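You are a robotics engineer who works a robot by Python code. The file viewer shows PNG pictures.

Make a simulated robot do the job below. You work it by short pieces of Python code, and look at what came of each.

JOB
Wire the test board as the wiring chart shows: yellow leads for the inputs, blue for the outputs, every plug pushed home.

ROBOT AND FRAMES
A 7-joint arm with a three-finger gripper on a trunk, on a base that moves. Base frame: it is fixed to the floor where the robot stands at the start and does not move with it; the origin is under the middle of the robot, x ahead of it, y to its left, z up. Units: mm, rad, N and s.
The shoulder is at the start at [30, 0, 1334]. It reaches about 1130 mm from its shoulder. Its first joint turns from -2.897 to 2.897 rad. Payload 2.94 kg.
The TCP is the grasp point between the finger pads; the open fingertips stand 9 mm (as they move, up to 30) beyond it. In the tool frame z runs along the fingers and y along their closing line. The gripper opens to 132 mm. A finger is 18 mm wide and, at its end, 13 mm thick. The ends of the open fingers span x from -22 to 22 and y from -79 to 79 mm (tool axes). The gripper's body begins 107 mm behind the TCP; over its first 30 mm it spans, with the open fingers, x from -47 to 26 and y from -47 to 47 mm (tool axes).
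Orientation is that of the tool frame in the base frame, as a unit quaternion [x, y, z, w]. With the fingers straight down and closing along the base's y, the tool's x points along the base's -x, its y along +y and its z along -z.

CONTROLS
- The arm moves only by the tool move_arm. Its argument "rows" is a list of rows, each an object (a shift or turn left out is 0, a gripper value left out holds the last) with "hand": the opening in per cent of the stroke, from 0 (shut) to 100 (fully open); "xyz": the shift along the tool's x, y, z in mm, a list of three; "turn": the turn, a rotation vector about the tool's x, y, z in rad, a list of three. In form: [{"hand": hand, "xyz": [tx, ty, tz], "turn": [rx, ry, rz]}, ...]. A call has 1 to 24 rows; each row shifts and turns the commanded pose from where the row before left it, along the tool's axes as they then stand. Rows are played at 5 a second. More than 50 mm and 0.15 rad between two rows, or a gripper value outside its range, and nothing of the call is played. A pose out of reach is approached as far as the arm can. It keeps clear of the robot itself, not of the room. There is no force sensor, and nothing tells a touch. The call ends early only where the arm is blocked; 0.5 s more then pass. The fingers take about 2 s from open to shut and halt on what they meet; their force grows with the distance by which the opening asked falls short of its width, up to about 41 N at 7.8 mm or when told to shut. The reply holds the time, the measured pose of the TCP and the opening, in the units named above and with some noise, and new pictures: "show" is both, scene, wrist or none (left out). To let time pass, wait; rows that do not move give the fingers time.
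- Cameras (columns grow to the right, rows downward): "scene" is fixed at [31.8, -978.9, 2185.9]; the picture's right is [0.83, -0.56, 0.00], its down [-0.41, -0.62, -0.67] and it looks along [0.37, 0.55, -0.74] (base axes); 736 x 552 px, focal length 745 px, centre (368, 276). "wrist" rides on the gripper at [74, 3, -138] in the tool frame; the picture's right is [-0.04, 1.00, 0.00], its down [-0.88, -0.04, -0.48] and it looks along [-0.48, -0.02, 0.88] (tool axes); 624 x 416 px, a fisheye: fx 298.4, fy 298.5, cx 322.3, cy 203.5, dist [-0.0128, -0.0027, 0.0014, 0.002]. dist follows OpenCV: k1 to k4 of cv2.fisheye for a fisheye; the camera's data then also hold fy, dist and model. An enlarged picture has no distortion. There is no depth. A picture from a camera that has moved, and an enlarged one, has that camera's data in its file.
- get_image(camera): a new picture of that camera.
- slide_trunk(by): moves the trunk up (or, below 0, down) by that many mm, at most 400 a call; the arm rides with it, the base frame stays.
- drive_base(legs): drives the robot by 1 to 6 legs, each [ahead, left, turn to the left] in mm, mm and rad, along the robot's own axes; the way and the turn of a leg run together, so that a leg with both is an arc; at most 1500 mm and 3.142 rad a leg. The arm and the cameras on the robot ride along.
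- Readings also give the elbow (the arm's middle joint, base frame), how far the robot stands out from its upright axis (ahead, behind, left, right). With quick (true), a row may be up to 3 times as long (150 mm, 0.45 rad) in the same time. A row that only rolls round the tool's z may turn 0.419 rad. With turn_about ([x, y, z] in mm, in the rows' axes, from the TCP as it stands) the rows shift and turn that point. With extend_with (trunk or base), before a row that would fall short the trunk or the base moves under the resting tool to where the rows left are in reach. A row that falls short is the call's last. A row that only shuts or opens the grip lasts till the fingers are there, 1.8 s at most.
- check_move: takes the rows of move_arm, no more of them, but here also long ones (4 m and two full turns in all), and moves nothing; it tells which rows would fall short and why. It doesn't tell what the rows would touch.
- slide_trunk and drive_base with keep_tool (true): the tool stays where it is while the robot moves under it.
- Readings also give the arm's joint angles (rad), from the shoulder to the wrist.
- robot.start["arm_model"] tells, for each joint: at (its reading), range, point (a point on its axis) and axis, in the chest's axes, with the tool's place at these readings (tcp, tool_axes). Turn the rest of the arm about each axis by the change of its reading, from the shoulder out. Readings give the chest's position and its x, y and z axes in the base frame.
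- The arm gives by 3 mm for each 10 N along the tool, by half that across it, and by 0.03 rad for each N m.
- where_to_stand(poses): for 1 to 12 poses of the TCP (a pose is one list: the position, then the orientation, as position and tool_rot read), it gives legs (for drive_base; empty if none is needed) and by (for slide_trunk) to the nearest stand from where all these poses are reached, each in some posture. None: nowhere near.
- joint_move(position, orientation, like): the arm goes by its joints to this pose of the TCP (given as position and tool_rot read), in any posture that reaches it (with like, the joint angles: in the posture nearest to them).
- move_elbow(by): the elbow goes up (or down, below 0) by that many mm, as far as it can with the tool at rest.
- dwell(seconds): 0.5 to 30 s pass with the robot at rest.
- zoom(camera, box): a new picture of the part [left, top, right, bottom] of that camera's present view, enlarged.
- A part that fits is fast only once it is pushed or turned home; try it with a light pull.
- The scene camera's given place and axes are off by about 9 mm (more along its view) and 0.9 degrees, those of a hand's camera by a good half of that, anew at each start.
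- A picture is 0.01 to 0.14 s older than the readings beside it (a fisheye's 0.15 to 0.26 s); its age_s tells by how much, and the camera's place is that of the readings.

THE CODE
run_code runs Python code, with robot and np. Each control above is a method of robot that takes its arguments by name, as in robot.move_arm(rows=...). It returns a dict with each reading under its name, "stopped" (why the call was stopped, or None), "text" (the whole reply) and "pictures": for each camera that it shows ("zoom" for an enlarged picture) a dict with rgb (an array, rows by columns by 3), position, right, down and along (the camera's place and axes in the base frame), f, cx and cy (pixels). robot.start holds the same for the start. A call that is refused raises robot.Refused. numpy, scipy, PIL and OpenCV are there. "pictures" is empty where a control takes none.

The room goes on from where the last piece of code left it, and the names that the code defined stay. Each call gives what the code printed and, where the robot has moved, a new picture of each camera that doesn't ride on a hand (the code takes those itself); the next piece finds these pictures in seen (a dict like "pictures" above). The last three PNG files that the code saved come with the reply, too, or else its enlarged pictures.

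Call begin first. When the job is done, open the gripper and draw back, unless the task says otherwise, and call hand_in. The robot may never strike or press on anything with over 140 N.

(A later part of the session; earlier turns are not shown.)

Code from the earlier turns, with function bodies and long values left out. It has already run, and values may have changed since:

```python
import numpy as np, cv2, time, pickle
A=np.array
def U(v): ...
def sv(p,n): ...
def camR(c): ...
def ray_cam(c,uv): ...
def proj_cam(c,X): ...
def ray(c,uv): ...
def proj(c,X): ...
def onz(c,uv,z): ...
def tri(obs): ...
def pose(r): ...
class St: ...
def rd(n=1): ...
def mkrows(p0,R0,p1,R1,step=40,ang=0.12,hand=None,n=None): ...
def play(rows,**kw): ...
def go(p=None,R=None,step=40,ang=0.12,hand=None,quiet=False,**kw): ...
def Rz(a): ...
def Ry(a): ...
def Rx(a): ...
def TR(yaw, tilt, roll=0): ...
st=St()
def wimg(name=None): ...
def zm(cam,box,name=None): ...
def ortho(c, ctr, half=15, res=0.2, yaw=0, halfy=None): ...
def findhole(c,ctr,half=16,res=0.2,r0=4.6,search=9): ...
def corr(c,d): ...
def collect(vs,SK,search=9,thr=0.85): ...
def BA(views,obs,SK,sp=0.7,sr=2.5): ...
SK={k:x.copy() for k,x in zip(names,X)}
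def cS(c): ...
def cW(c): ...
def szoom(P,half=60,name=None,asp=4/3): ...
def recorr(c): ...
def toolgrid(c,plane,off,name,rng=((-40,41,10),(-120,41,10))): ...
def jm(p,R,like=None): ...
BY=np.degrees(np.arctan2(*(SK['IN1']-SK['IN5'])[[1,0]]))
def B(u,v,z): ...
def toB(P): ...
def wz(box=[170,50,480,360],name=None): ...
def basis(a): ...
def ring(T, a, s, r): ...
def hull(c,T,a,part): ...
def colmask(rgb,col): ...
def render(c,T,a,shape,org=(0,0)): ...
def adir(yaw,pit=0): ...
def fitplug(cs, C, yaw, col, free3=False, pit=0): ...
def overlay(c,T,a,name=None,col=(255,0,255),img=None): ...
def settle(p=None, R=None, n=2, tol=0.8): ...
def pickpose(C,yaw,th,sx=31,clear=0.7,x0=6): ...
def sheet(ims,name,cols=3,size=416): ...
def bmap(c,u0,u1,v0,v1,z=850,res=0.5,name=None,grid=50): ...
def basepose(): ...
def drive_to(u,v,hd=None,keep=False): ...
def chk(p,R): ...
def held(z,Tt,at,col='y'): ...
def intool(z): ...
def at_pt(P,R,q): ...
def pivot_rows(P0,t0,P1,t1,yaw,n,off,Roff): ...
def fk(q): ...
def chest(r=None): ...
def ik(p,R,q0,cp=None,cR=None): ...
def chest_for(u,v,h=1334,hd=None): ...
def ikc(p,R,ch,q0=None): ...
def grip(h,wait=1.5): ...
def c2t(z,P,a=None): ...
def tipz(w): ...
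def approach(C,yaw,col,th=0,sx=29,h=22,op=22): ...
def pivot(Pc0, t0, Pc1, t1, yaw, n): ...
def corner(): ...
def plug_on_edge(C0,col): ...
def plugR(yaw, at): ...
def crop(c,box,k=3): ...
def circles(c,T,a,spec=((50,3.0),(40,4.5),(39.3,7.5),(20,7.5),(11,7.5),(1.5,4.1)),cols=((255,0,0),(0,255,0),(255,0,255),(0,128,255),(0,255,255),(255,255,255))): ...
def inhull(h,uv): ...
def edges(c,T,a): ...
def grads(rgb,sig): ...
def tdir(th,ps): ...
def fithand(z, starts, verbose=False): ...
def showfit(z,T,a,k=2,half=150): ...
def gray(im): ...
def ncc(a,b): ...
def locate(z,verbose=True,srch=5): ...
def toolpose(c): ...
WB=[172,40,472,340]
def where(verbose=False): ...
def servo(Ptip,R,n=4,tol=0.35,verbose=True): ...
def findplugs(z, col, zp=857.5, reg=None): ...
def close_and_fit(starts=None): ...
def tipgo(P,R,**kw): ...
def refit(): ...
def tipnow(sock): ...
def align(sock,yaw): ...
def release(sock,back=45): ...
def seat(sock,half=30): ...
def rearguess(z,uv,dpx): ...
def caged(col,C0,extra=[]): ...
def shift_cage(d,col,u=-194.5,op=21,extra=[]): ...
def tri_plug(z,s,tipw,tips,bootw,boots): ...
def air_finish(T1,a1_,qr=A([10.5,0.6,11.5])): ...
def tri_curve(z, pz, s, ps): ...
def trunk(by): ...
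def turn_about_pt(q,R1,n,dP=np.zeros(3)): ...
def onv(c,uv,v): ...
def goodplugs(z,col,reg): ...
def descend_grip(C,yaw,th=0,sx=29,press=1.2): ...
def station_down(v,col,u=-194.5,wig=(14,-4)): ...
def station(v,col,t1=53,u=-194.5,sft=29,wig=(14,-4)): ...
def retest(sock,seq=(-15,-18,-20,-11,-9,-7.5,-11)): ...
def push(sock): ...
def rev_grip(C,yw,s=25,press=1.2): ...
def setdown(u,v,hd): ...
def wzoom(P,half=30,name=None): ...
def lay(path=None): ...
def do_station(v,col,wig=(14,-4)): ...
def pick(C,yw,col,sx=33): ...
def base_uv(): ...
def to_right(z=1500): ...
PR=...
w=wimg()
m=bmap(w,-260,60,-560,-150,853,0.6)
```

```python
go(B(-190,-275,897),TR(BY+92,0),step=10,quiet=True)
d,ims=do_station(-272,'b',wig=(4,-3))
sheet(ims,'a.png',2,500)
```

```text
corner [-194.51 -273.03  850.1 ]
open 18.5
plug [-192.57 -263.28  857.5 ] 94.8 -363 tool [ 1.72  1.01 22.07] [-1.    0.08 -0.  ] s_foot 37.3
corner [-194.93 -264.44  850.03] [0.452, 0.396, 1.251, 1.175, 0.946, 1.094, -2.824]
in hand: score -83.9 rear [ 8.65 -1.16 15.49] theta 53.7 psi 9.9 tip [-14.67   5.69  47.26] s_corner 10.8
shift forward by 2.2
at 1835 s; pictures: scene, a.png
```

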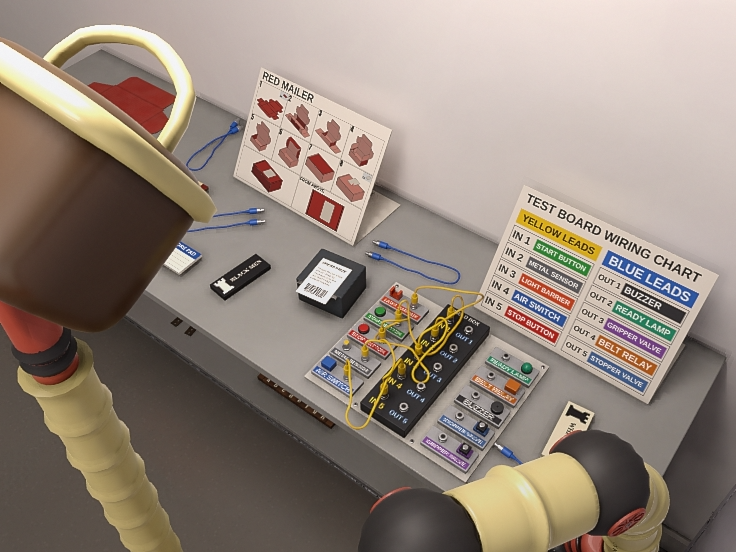

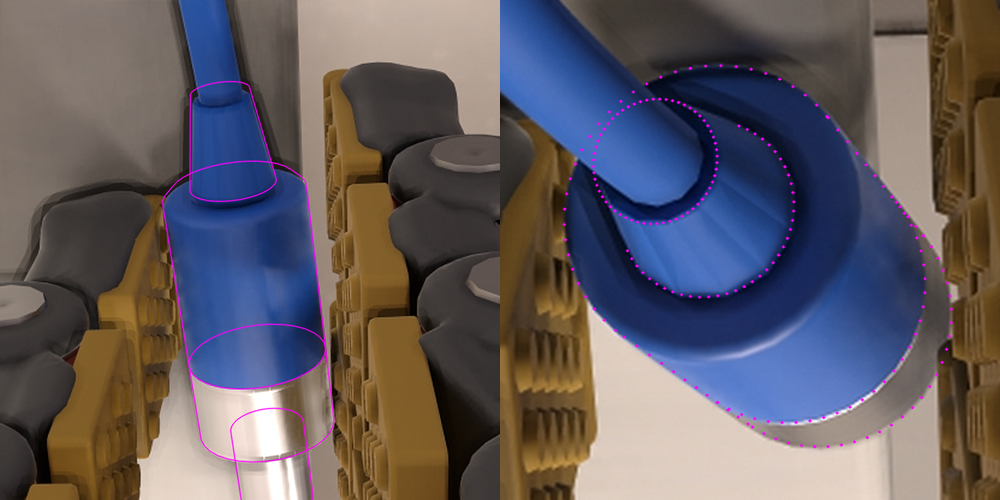

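```python
im=close_and_fit()
go(st.p+A([0,0,60]),step=20,quiet=True)
tipgo(B(-150,-270,1000),TR(BY+90,10),step=20,quiet=True)
tipgo(B(-90,-250,1150),plugR(BY+80,st.at),step=20,quiet=True)
tipgo(B(-90,-270,1270),plugR(BY+50,st.at),step=15,quiet=True)
for h in (0,-45,-90): tipgo(B(-80,-290,1270),plugR(BY+h,st.at),step=15,ang=0.1,quiet=True)
print(st.last['joint angles'])
drive_to(-640,-130,BY,keep=True)
robot.dwell(seconds=3); print(rd(1)[2])
w=wimg(); sheet([im,w['rgb']],'a.png',2,624)
```

```text
closed 14.8 lifted 14.8
in hand: score -79.8 rear [ 7.84  0.61 16.71] theta 53.3 psi 1.4 tip [-16.06   1.61  48.77] s_corner 12.9
[0.316, 0.04, 0.6, 1.312, 0.602, 1.463, 1.11]
base [-640.02 -124.94    0.  ] 0.323 tool [ -79.25 -303.95 1318.5 ] moved [ 0.35  2.56 -0.22] [0.562, 0.195, 0.532, 1.173, 0.517, 1.625, 0.935]
14.6
at 1868 s; pictures: scene, a.png
```

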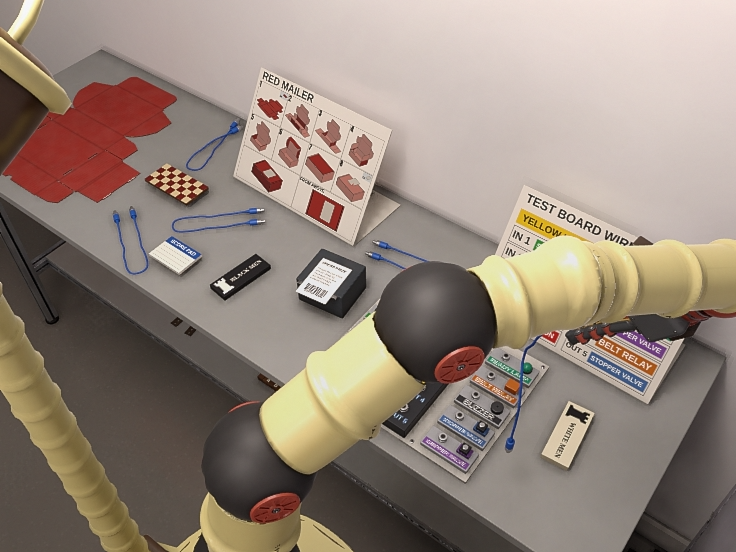

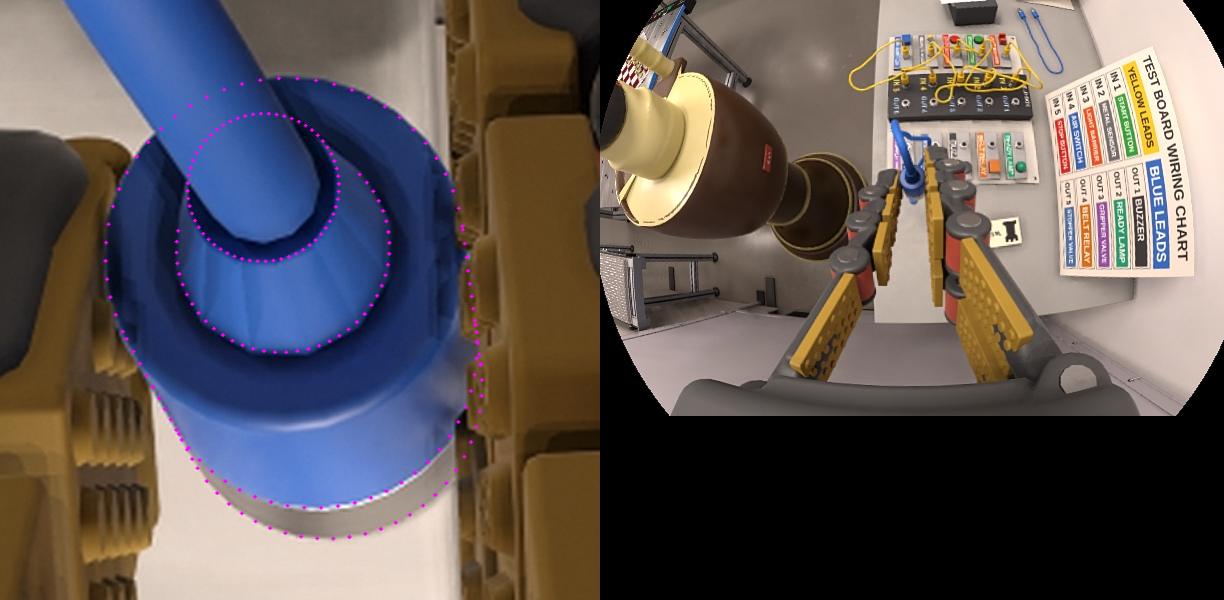

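```python
R=plugR(BY-90,st.at)
for p in [(-90,-320,1205),(-88,-315,1175),(-45,-275,1115),(35,-205,1050),(100,-140,990)]:
    tipgo(B(*p),R,step=12,quiet=True)
tipgo(SK['READY']+A([0,0,55]),R,step=12,quiet=True)
print(rd(1)[2],st.last['joint angles'])
w=wimg(); z=szoom(B(0,-180,900),180); wb=wz(WB)
sheet([w['rgb'],wb['rgb'],z['rgb']],'a.png',3,624)
```

```text
14.6 [0.223, 0.845, 0.543, 0.838, 0.674, 1.189, 1.011]
at 1882 s; pictures: scene, a.png
```

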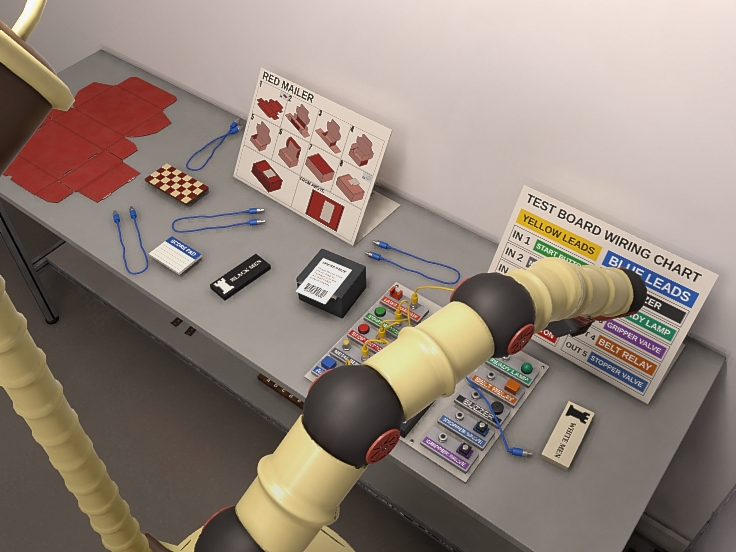

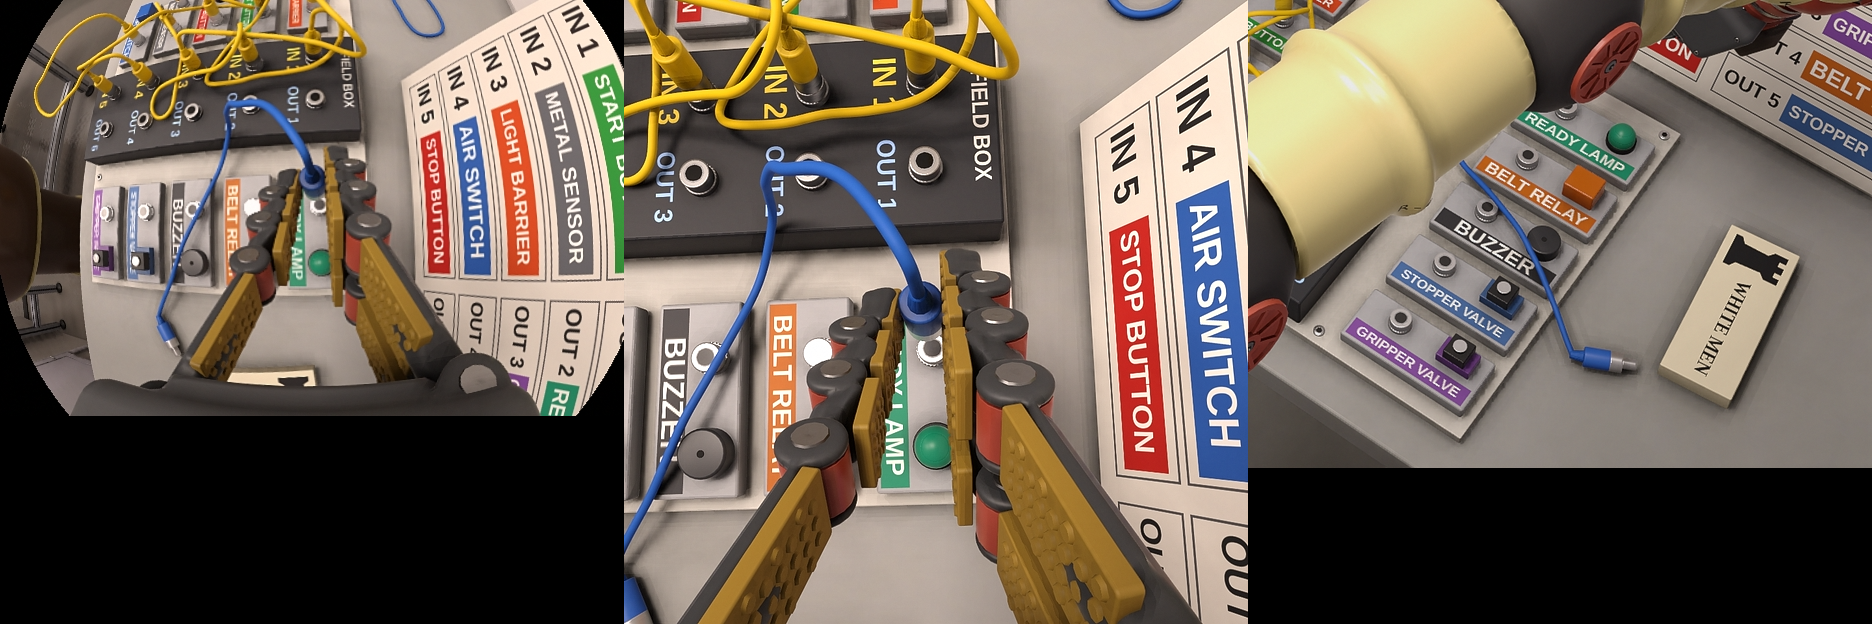

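```python
def insert(sock,hd,back=70):
    im=align(sock,hd)
    ok=push(sock); print(sock,ok)
    if ok: release(sock,back)
    return ok,im
tipgo(SK['READY']+A([0,0,25]),R,step=12,quiet=True)
ok,im=insert('READY',BY-90)
if ok:
    go(st.p+A([0,0,60]),quiet=True); go(B(-70,-260,1010),TR(BY-70,0),quiet=True)
rd(1); s1=seat('READY'); w=wimg(); zw=wzoom(B(-60,-245,857),70); g=goodplugs(zw,'b',(-190,20,-340,-200))
sheet([im,s1,w['rgb'],zw['rgb']],'a.png',2,624)
```

```text
in hand: score -62.7 rear [ 7.44  0.5  18.49] theta 49.1 psi 1.3 tip [-18.76   1.42  48.7 ] s_corner 13.3
aligned [0.14 0.03 0.11]
[(0, [1.1, 0.1, -0.3]), (-3, [-0.0, -0.0, -3.3]), (-6, [-0.0, 0.0, -4.8]), (-9, [-0.0, 0.0, -6.9]), (-12, [-0.0, 0.0, -8.5]), (-15, [-0.0, 0.1, -9.3]), (-18, [-0.1, 0.1, -13.5])]
in hand: score -64.6 rear [ 6.45  0.44 21.1 ] theta 47.8 psi 0.5 tip [-20.4    0.82  50.75] s_corner 15.6
home -13.5, under pull -13.4, pushed again -13.5, rest -13.5, slip 2.6
READY True
plug [ -51.42 -247.17  857.5 ] yaw(B) -65.2 -405
at 1906 s; pictures: scene, a.png
```

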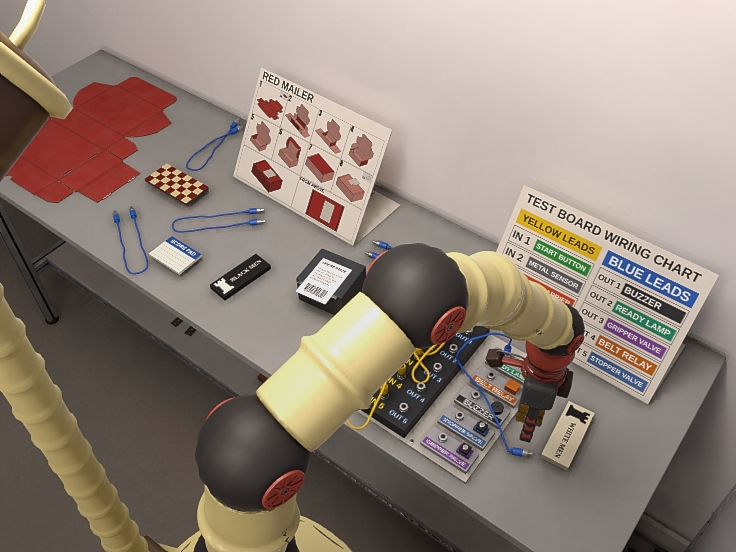

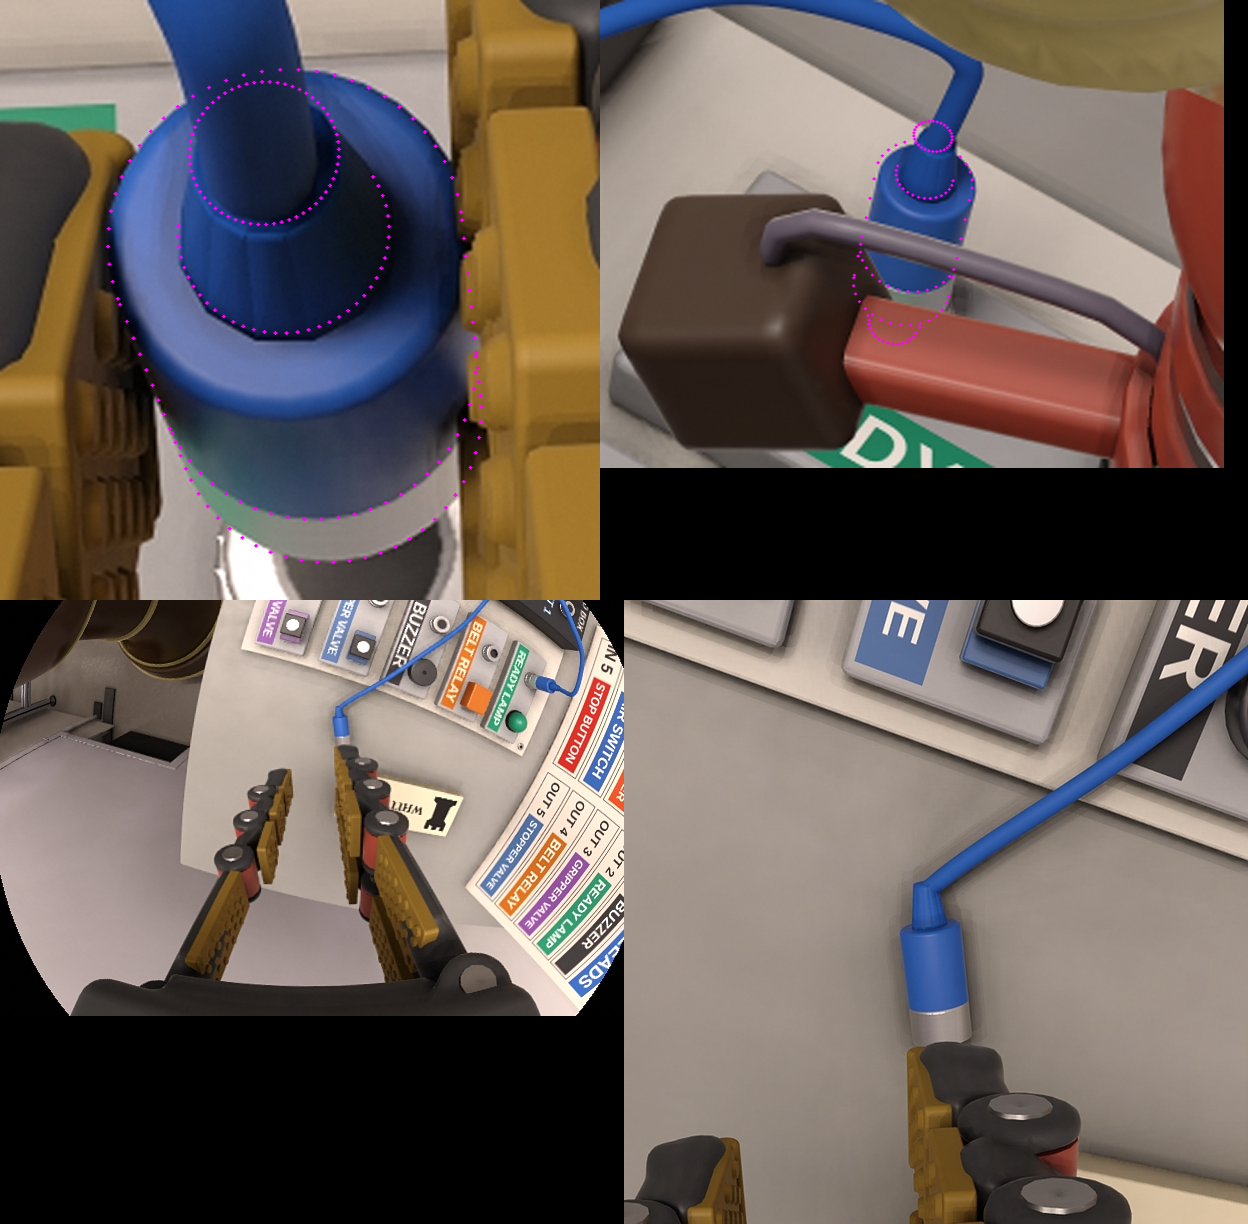

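```python
ok,im=pick(g[0][0],g[0][1],'b',33); print(ok)
if ok:
    go(st.p+A([0,0,70]),step=12,quiet=True)
    go(B(10,-190,1130),step=20,quiet=True)
    go(B(40,-150,1290),step=15,quiet=True)
    z1=wimg()
    go(B(30,-130,1290),TR(BY+10,0),step=15,ang=0.1,quiet=True)
    go(B(20,-90,1290),TR(BY+90,0),step=15,ang=0.1,quiet=True)
print(rd(1)[2]); w=wimg()
sheet([im,z1['rgb'],w['rgb']],'a.png',3,624)
```

```text
refit [ -50.82 -244.92  857.5 ] 295.3 shift [-0.14  2.33  0.  ] -383 q [0.218, 0.412, 0.859, 1.314, 0.002, 0.555, 0.92]
grip err [-0.25  0.42  1.5 ] [0.15 0.72 1.2 ] opening 15.0 lifted 15.0
True
14.9
at 1940 s; pictures: scene, a.png
```

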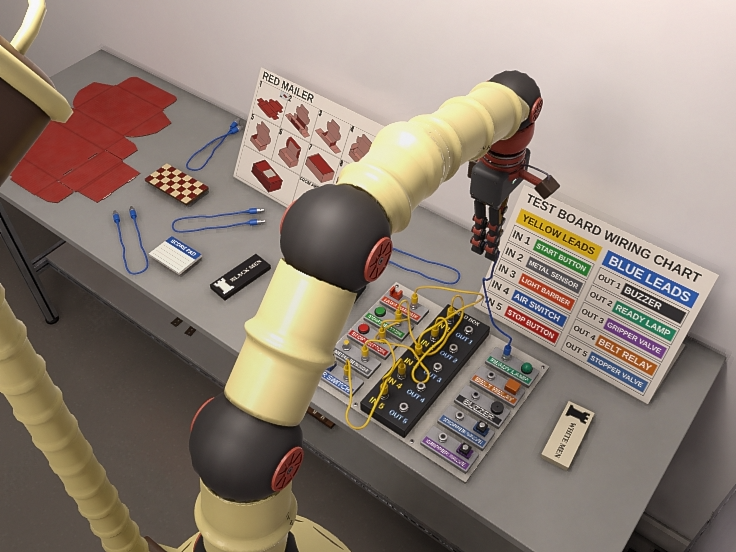

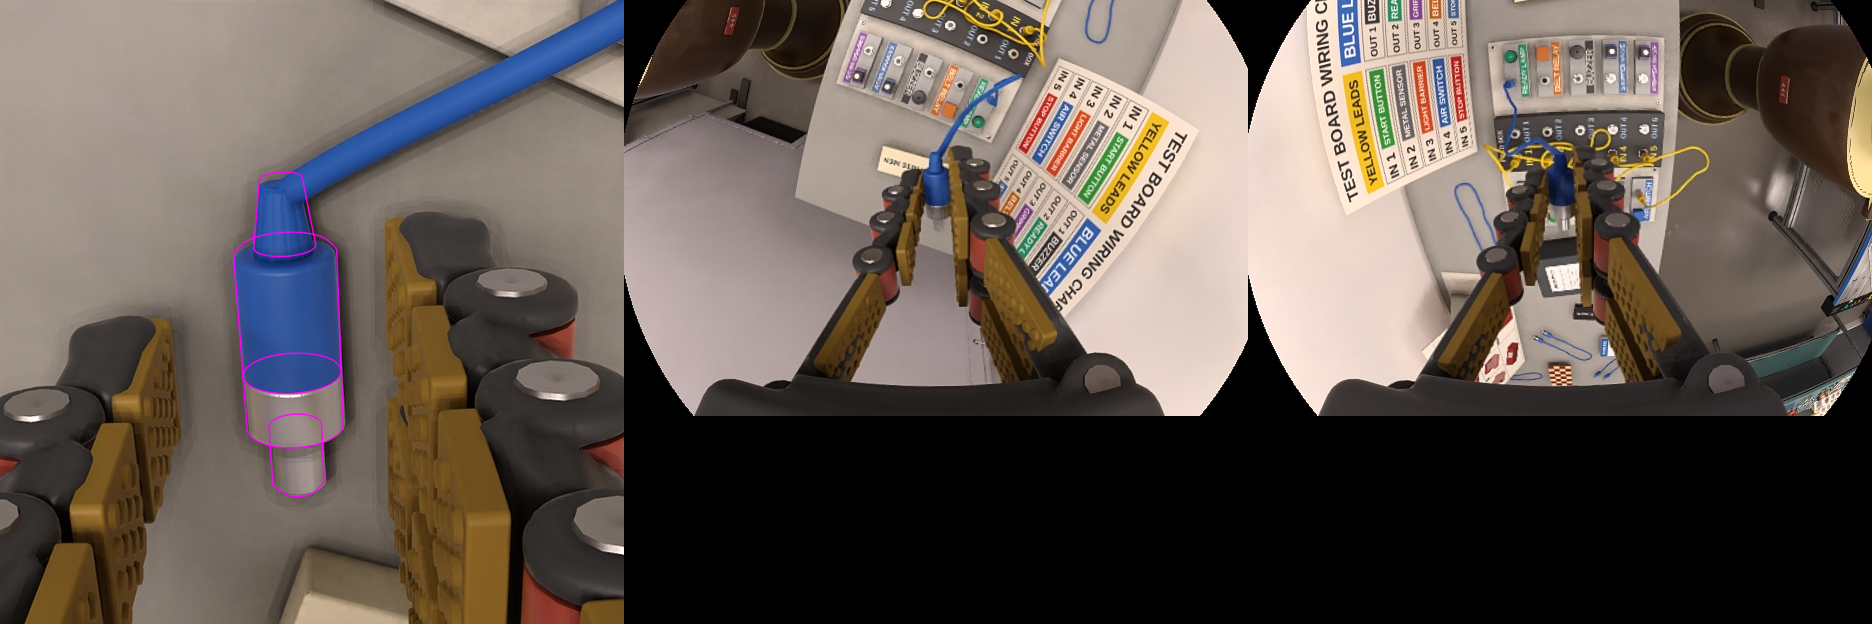

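```python
for p in [(-80,-140,1200),(-170,-140,1070),(-205,-110,960),(-192,-60,900)]:
    go(B(*p),TR(BY+90,0),step=15,quiet=True)
print(rd(1)[2]); w=wimg(); z=szoom(B(-40,-80,900),190)
sheet([w['rgb'],z['rgb']],'a.png',2,736)
```

```text
14.9
at 1950 s; pictures: scene, a.png
```

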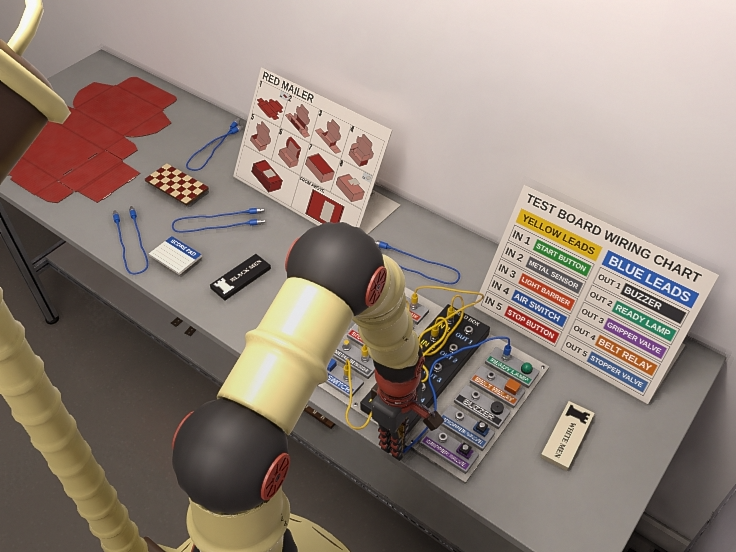

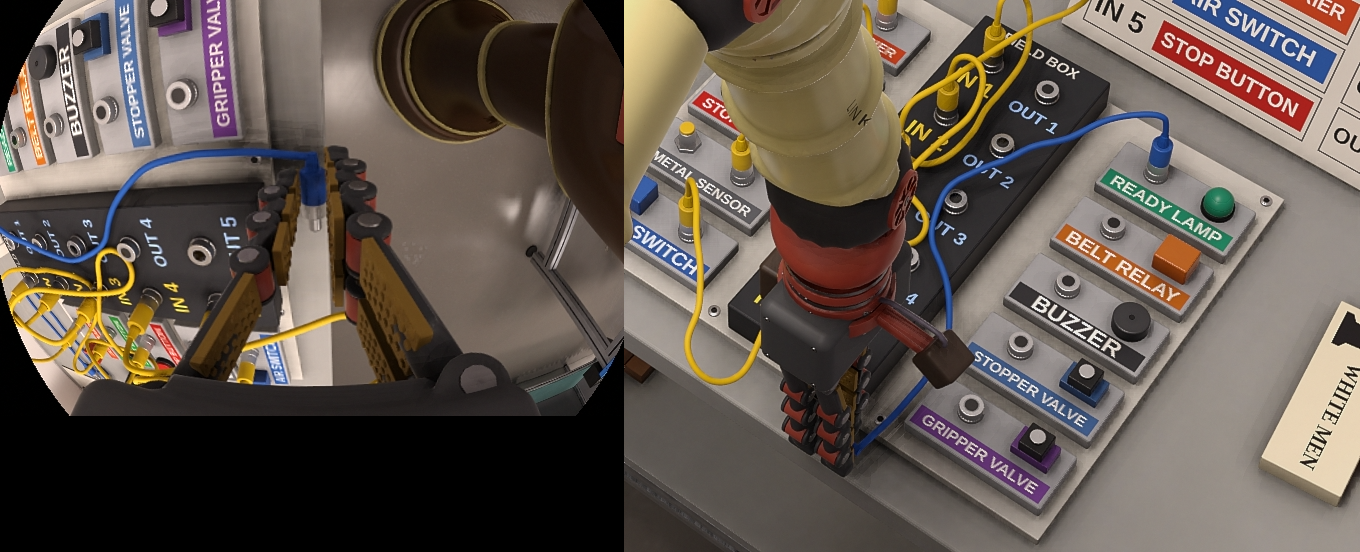

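```python
d,ims=do_station(-56,'b',wig=(2,0))
w=wimg()
sheet(ims+[w['rgb']],'a.png',3,560)
```

```text
corner [-196.03  -56.03  850.11]
open 18.6
plug [-195.56  -48.27  857.5 ] 93.5 -341 tool [ 2.08  0.74 21.25] [-1.    0.06 -0.  ] s_foot 36.9
corner [-194.3  -47.8  850.1] [0.351, 0.251, 1.414, 1.166, 1.038, 1.059, -2.812]
in hand: score -75.1 rear [10.26  1.65 13.74] theta 53.4 psi 2.7 tip [-13.56   3.57  45.82] s_corner 9.0
shift forward by -0.2
at 1964 s; pictures: scene, a.png
```

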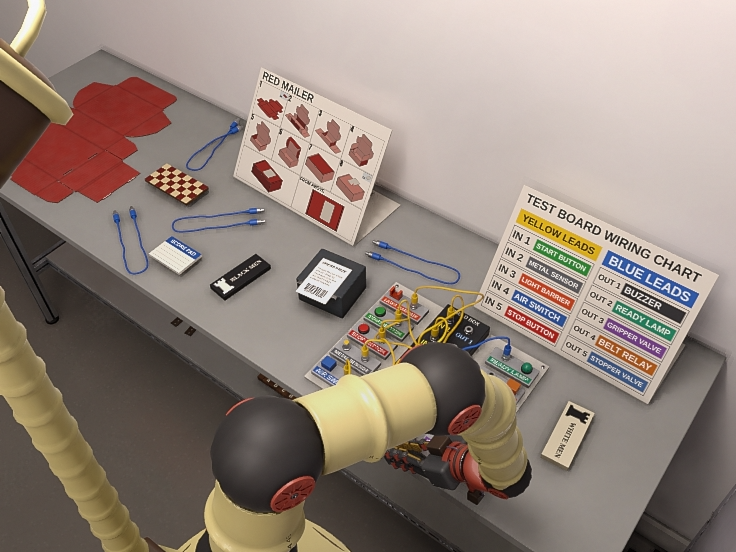

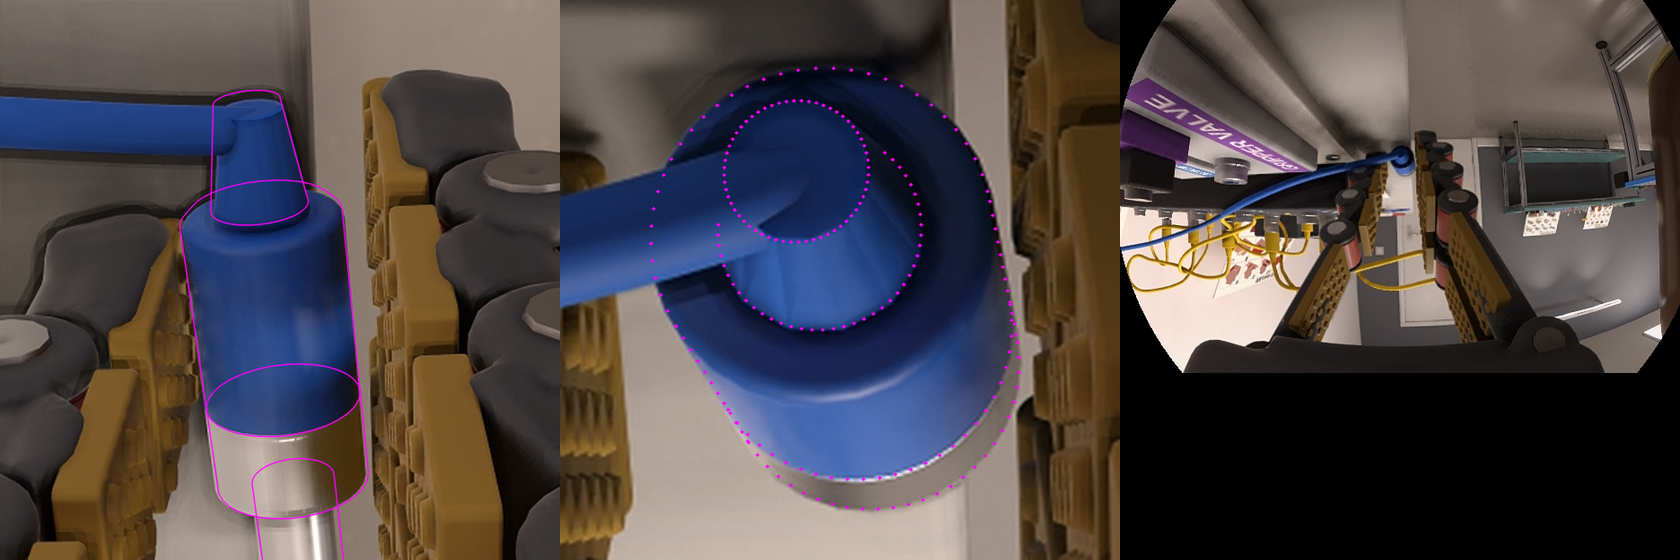

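```python
im=close_and_fit()
go(st.p+A([0,0,50]),step=15,quiet=True)
q0=st.last['joint angles']
for bv in (-130,-220,-300):
    ch=chest_for(-660,bv,1265)
    for h in (150,165,180,-150,-120,-90):
        R=plugR(BY+h,st.at); e,q=ikc(at_pt(SK['OUT2'],R,st.Tt),R,ch); print(bv,h,e,q)
sv(im,'a.png')
```

```text
closed 14.3 lifted 14.3
in hand: score -70.4 rear [10.86  0.85 12.22] theta 53.4 psi -0.3 tip [-13.     0.63  44.32] s_corner 7.5
-130 150 0.0 [-0.35  0.47  0.8   1.34 -1.4   0.48 -1.  ]
-130 165 0.0 [-0.29  0.41  0.85  1.41 -1.81  0.33 -0.86]
-130 180 0.0 [-0.21  0.37  0.87  1.45 -2.5   0.21 -0.46]
-130 -150 0.0 [-0.04  0.4   0.85  1.42  1.94  0.3   0.79]
-130 -120 0.0 [0.07 0.54 0.76 1.27 1.18 0.62 1.  ]
-130 -90 0.0 [0.1  0.76 0.62 1.03 0.8  0.98 0.93]
-220 150 0.0 [-0.49  0.56  0.75  1.25 -1.21  0.57 -1.08]
-220 165 0.0 [-0.44  0.48  0.8   1.33 -1.52  0.4  -1.03]
-220 180 0.0 [-0.37  0.43  0.83  1.39 -2.03  0.24 -0.8 ]
-220 -150 0.0 [-0.2   0.42  0.84  1.4   2.16  0.22  0.71]
-220 -120 0.0 [-0.08  0.54  0.76  1.27  1.27  0.54  1.05]
-220 -90 0.0 [-0.03  0.75  0.62  1.04  0.85  0.92  1.  ]
-300 150 0.0 [-0.6   0.65  0.68  1.14 -1.07  0.66 -1.15]
-300 165 0.0 [-0.56  0.56  0.74  1.24 -1.31  0.47 -1.16]
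-300 180 0.0 [-0.5   0.5   0.79  1.31 -1.66  0.29 -1.07]
-300 -150 0.0 [-0.34  0.47  0.81  1.35  2.36  0.15  0.62]
-300 -120 0.0 [-0.21  0.56  0.74  1.24  1.31  0.48  1.13]
-300 -90 0.0 [-0.15  0.77  0.61  1.02  0.89  0.87  1.08]
at 1971 s; pictures: scene, a.png
```

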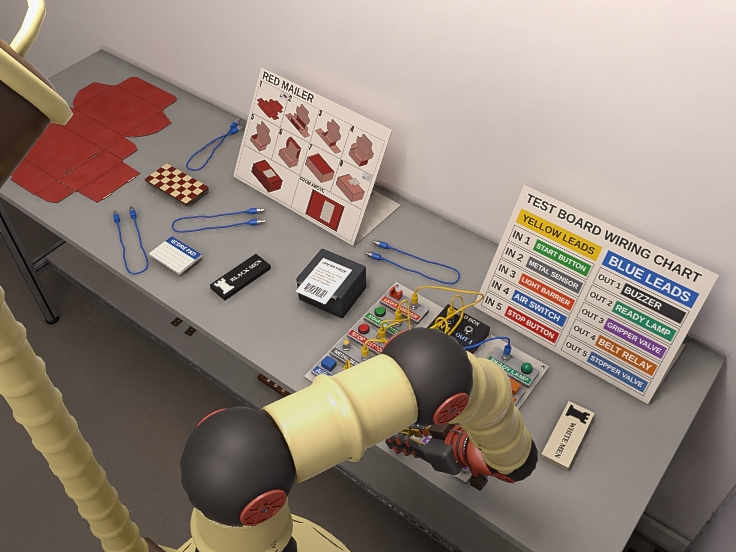

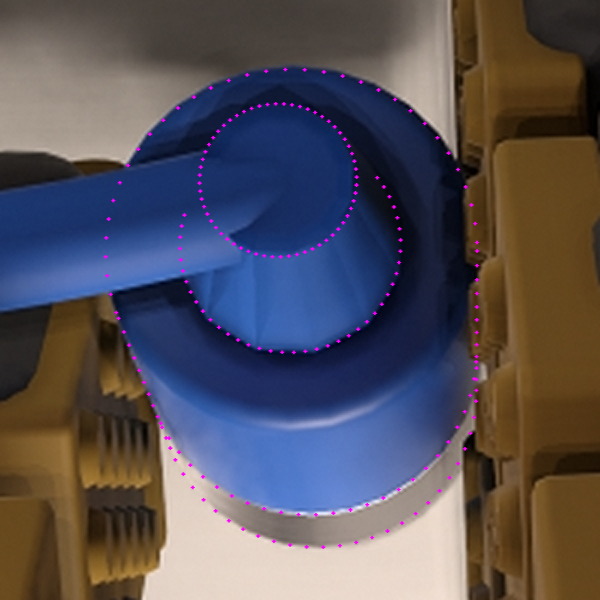

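```python
tipgo(B(-175,-80,990),TR(BY+90,10),step=15,quiet=True)
tipgo(B(-130,-80,1040),plugR(BY+70,st.at),step=15,quiet=True)
tipgo(B(-90,-75,1040),plugR(BY+10,st.at),step=15,quiet=True)
tipgo(B(-50,-70,1030),plugR(BY-50,st.at),step=15,quiet=True)
R=plugR(BY-95,st.at)
tipgo(B(10,-65,1010),R,step=15,quiet=True)
w1=wimg()
tipgo(B(58,-50,975),R,step=12,quiet=True)
print(rd(1)[2],st.last['joint angles']); w=wimg(); wb=wz(WB)
sheet([w1['rgb'],w['rgb'],wb['rgb']],'a.png',3,624)
```

```text
14.3 [0.15, 0.464, 0.785, 1.091, 0.787, 0.997, 1.0]
at 1986 s; pictures: scene, a.png
```

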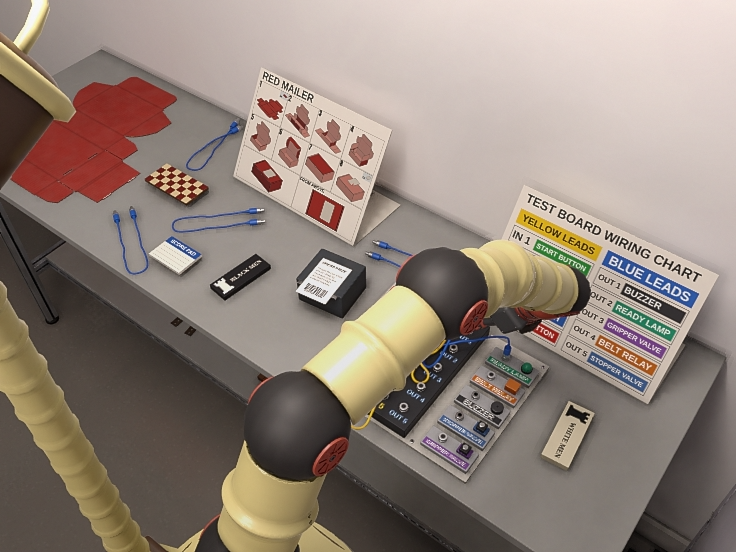

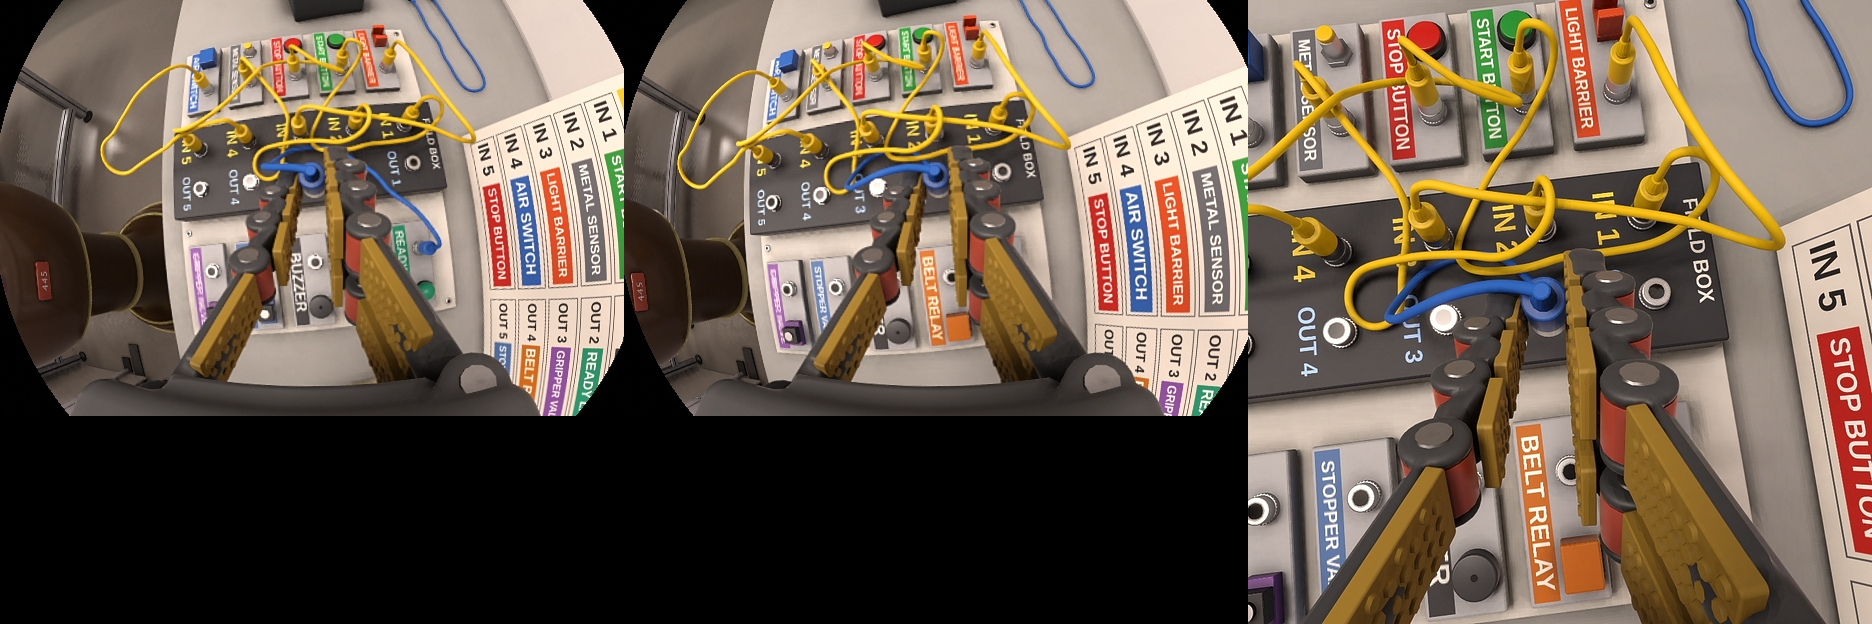

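```python
tipgo(B(40,-62,940),R,step=10,quiet=True)
tipgo(B(45,-52,914),R,step=8,quiet=True); rd(1)
wa=wz(WB)
tipgo(B(57,-31,912),R,step=6,quiet=True); rd(1)
wb=wz(WB); z=szoom(B(50,-50,920),100)
sheet([wa['rgb'],wb['rgb'],z['rgb']],'a.png',3,624)
```

```text
at 1991 s; pictures: scene, a.png
```

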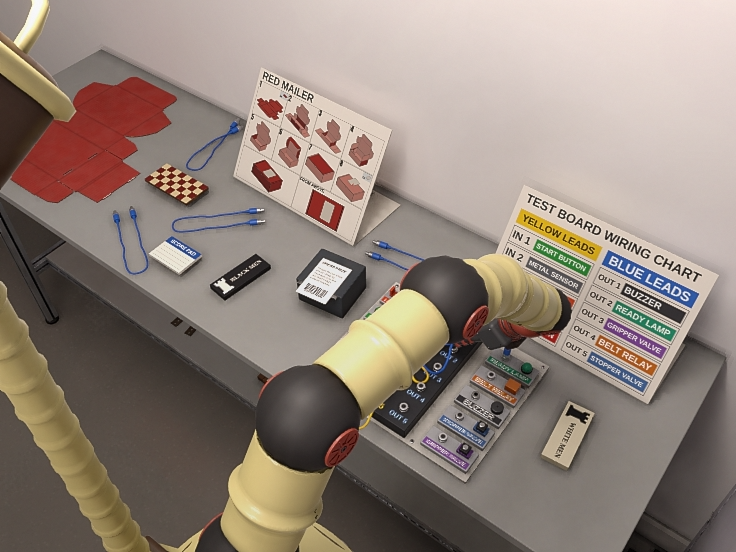

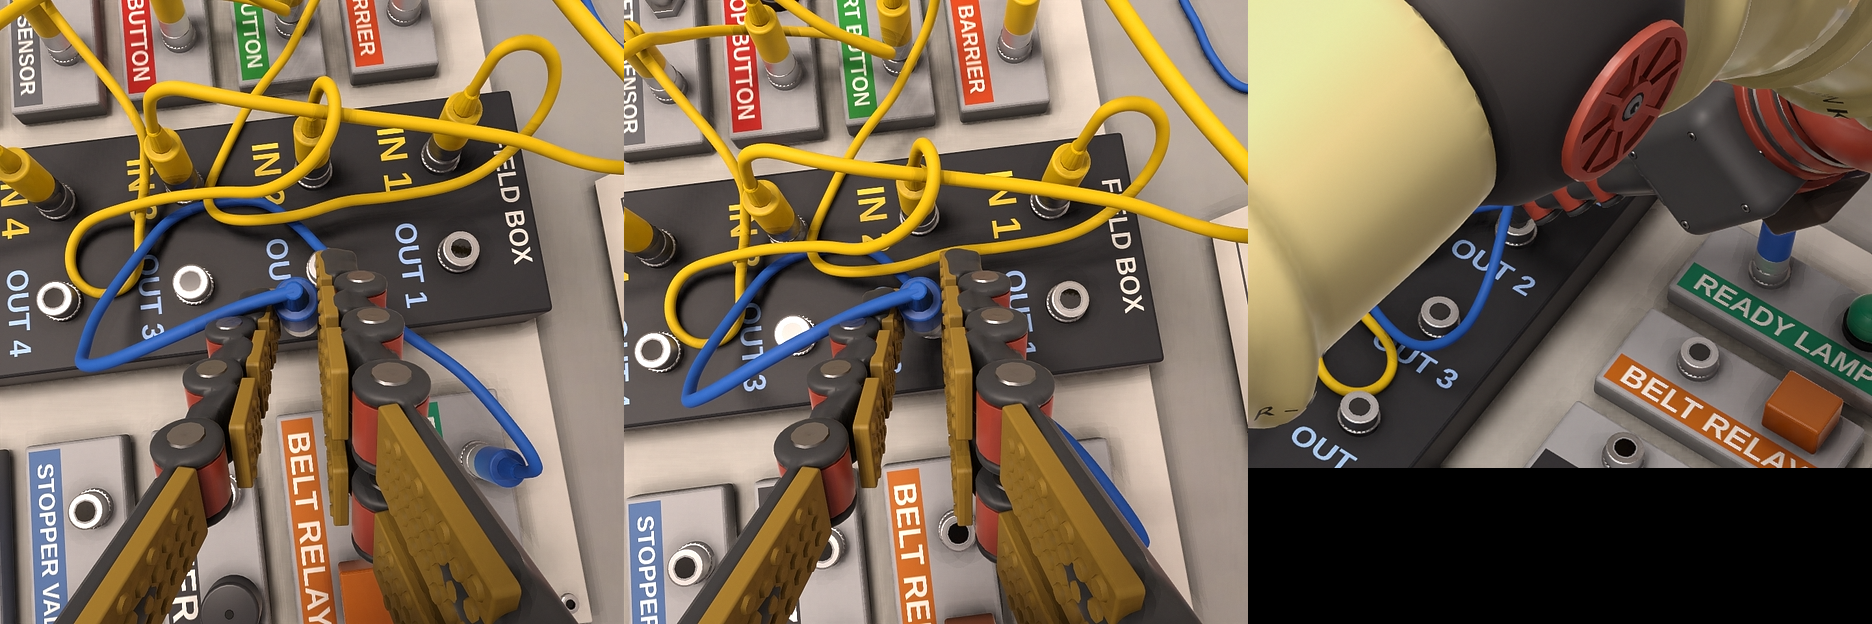

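```python
z=szoom(SK['OUT2']+A([0,0,5]),32)
# re-measure the cable from the first of the two wrist views
sheet([z['rgb'],cv2.resize(wa['rgb'][180:380,230:430],None,fx=3,fy=3,interpolation=cv2.INTER_CUBIC)],'a.png',2,736)
```

```text
at 1991 s; pictures: a.png
```

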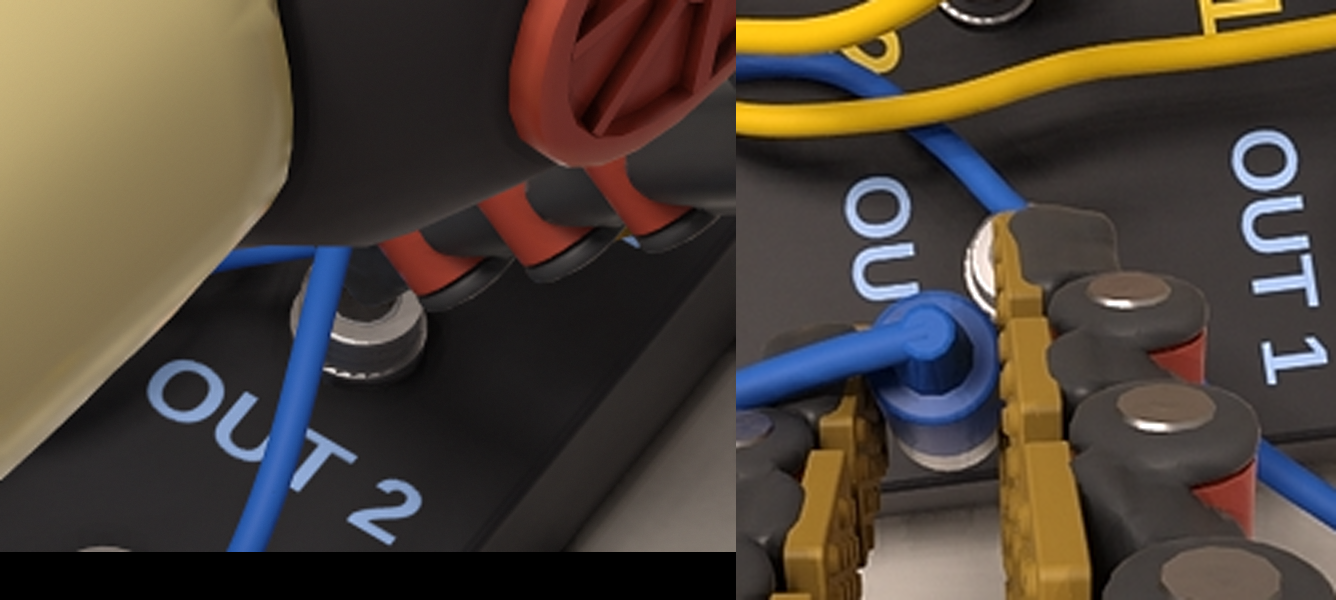

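```python
tipgo(B(50,-60,914),R,step=8,quiet=True); rd(1); za=wzoom(SK['OUT2'],35)
tipgo(B(80,-70,925),R,step=8,quiet=True); rd(1); zb=wzoom(SK['OUT2'],35)
zs=szoom(SK['OUT2']+A([0,0,5]),40)
sheet([za['rgb'],zb['rgb'],zs['rgb']],'a.png',3,624)
```

```text
at 1994 s; pictures: scene, a.png
```

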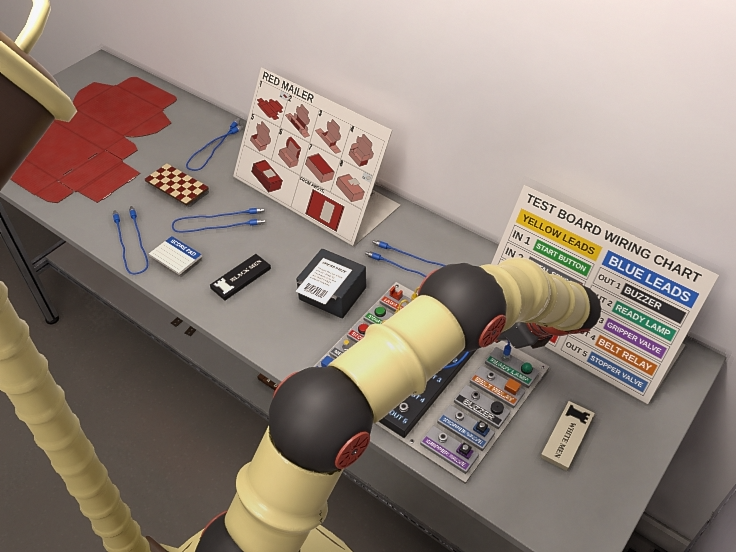

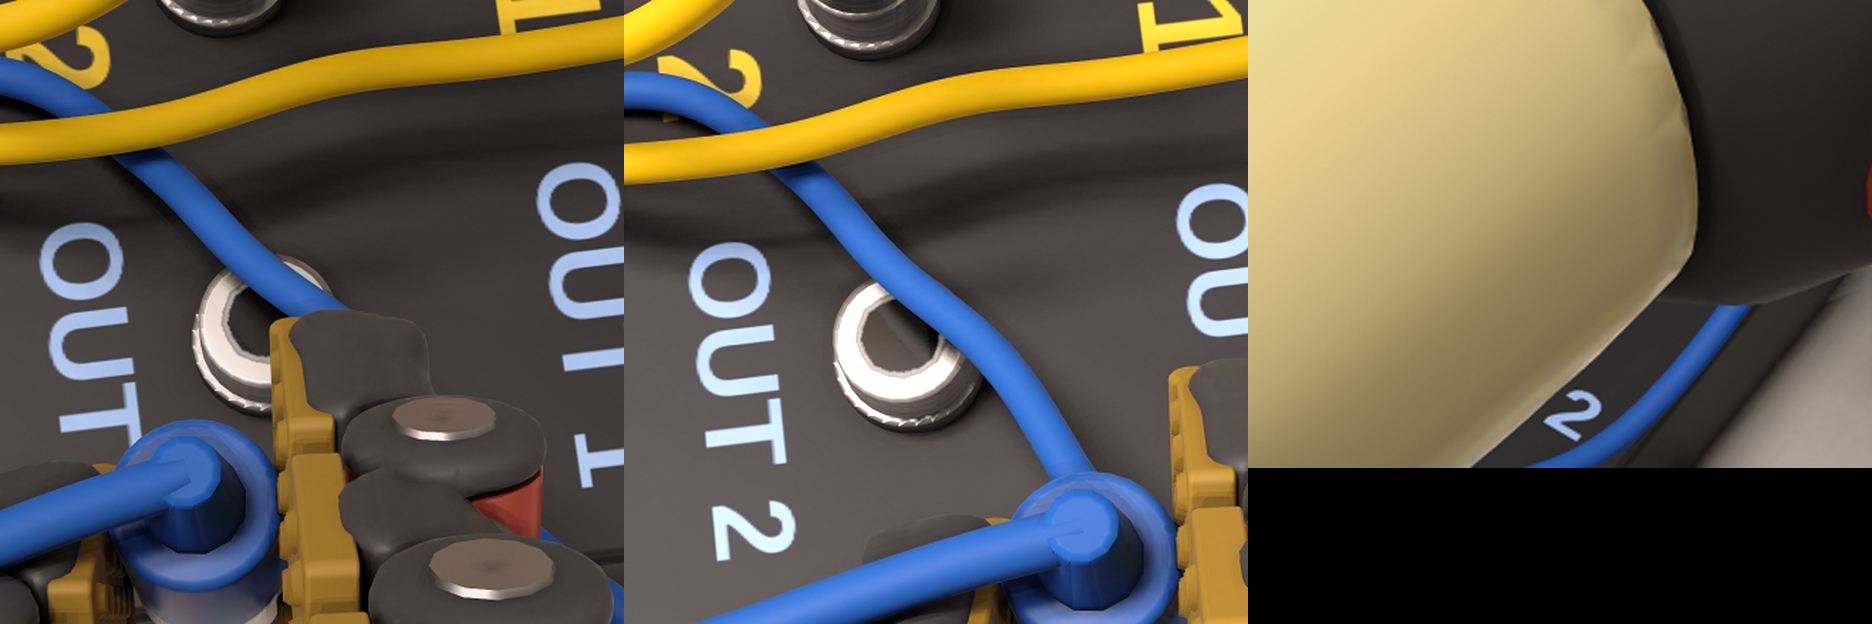

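```python
tipgo(B(50,-58,920),R,step=8,quiet=True)
T,a,im=refit()
if abs((T-st.Tt)@st.at)<2: st.Tt,st.at=T,a
R=plugR(BY-95,st.at)
tipgo(B(49,-35,906),R,step=8,quiet=True)
servo(B(50,-33,899.3),R,n=2,tol=1.0,verbose=False); print(tipnow('OUT2'))
go(st.p+Rz(BY)@A([21,17,0]),step=4,quiet=True); print(tipnow('OUT2'))
robot.dwell(seconds=1)
go(st.p+Rz(BY)@A([-16,-40,6]),step=6,quiet=True); rd(1); za=wzoom(SK['OUT2'],35)
sheet([im,za['rgb']],'a.png',2,624)
```

```text
in hand: score -72.3 rear [ 8.97  0.46 16.59] theta 52.0 psi 0.7 tip [-15.68   0.93  48.1 ] s_corner 11.7
[-9.73 -9.01  1.71]
[11.36  7.55  2.07]
at 2006 s; pictures: scene, a.png
```

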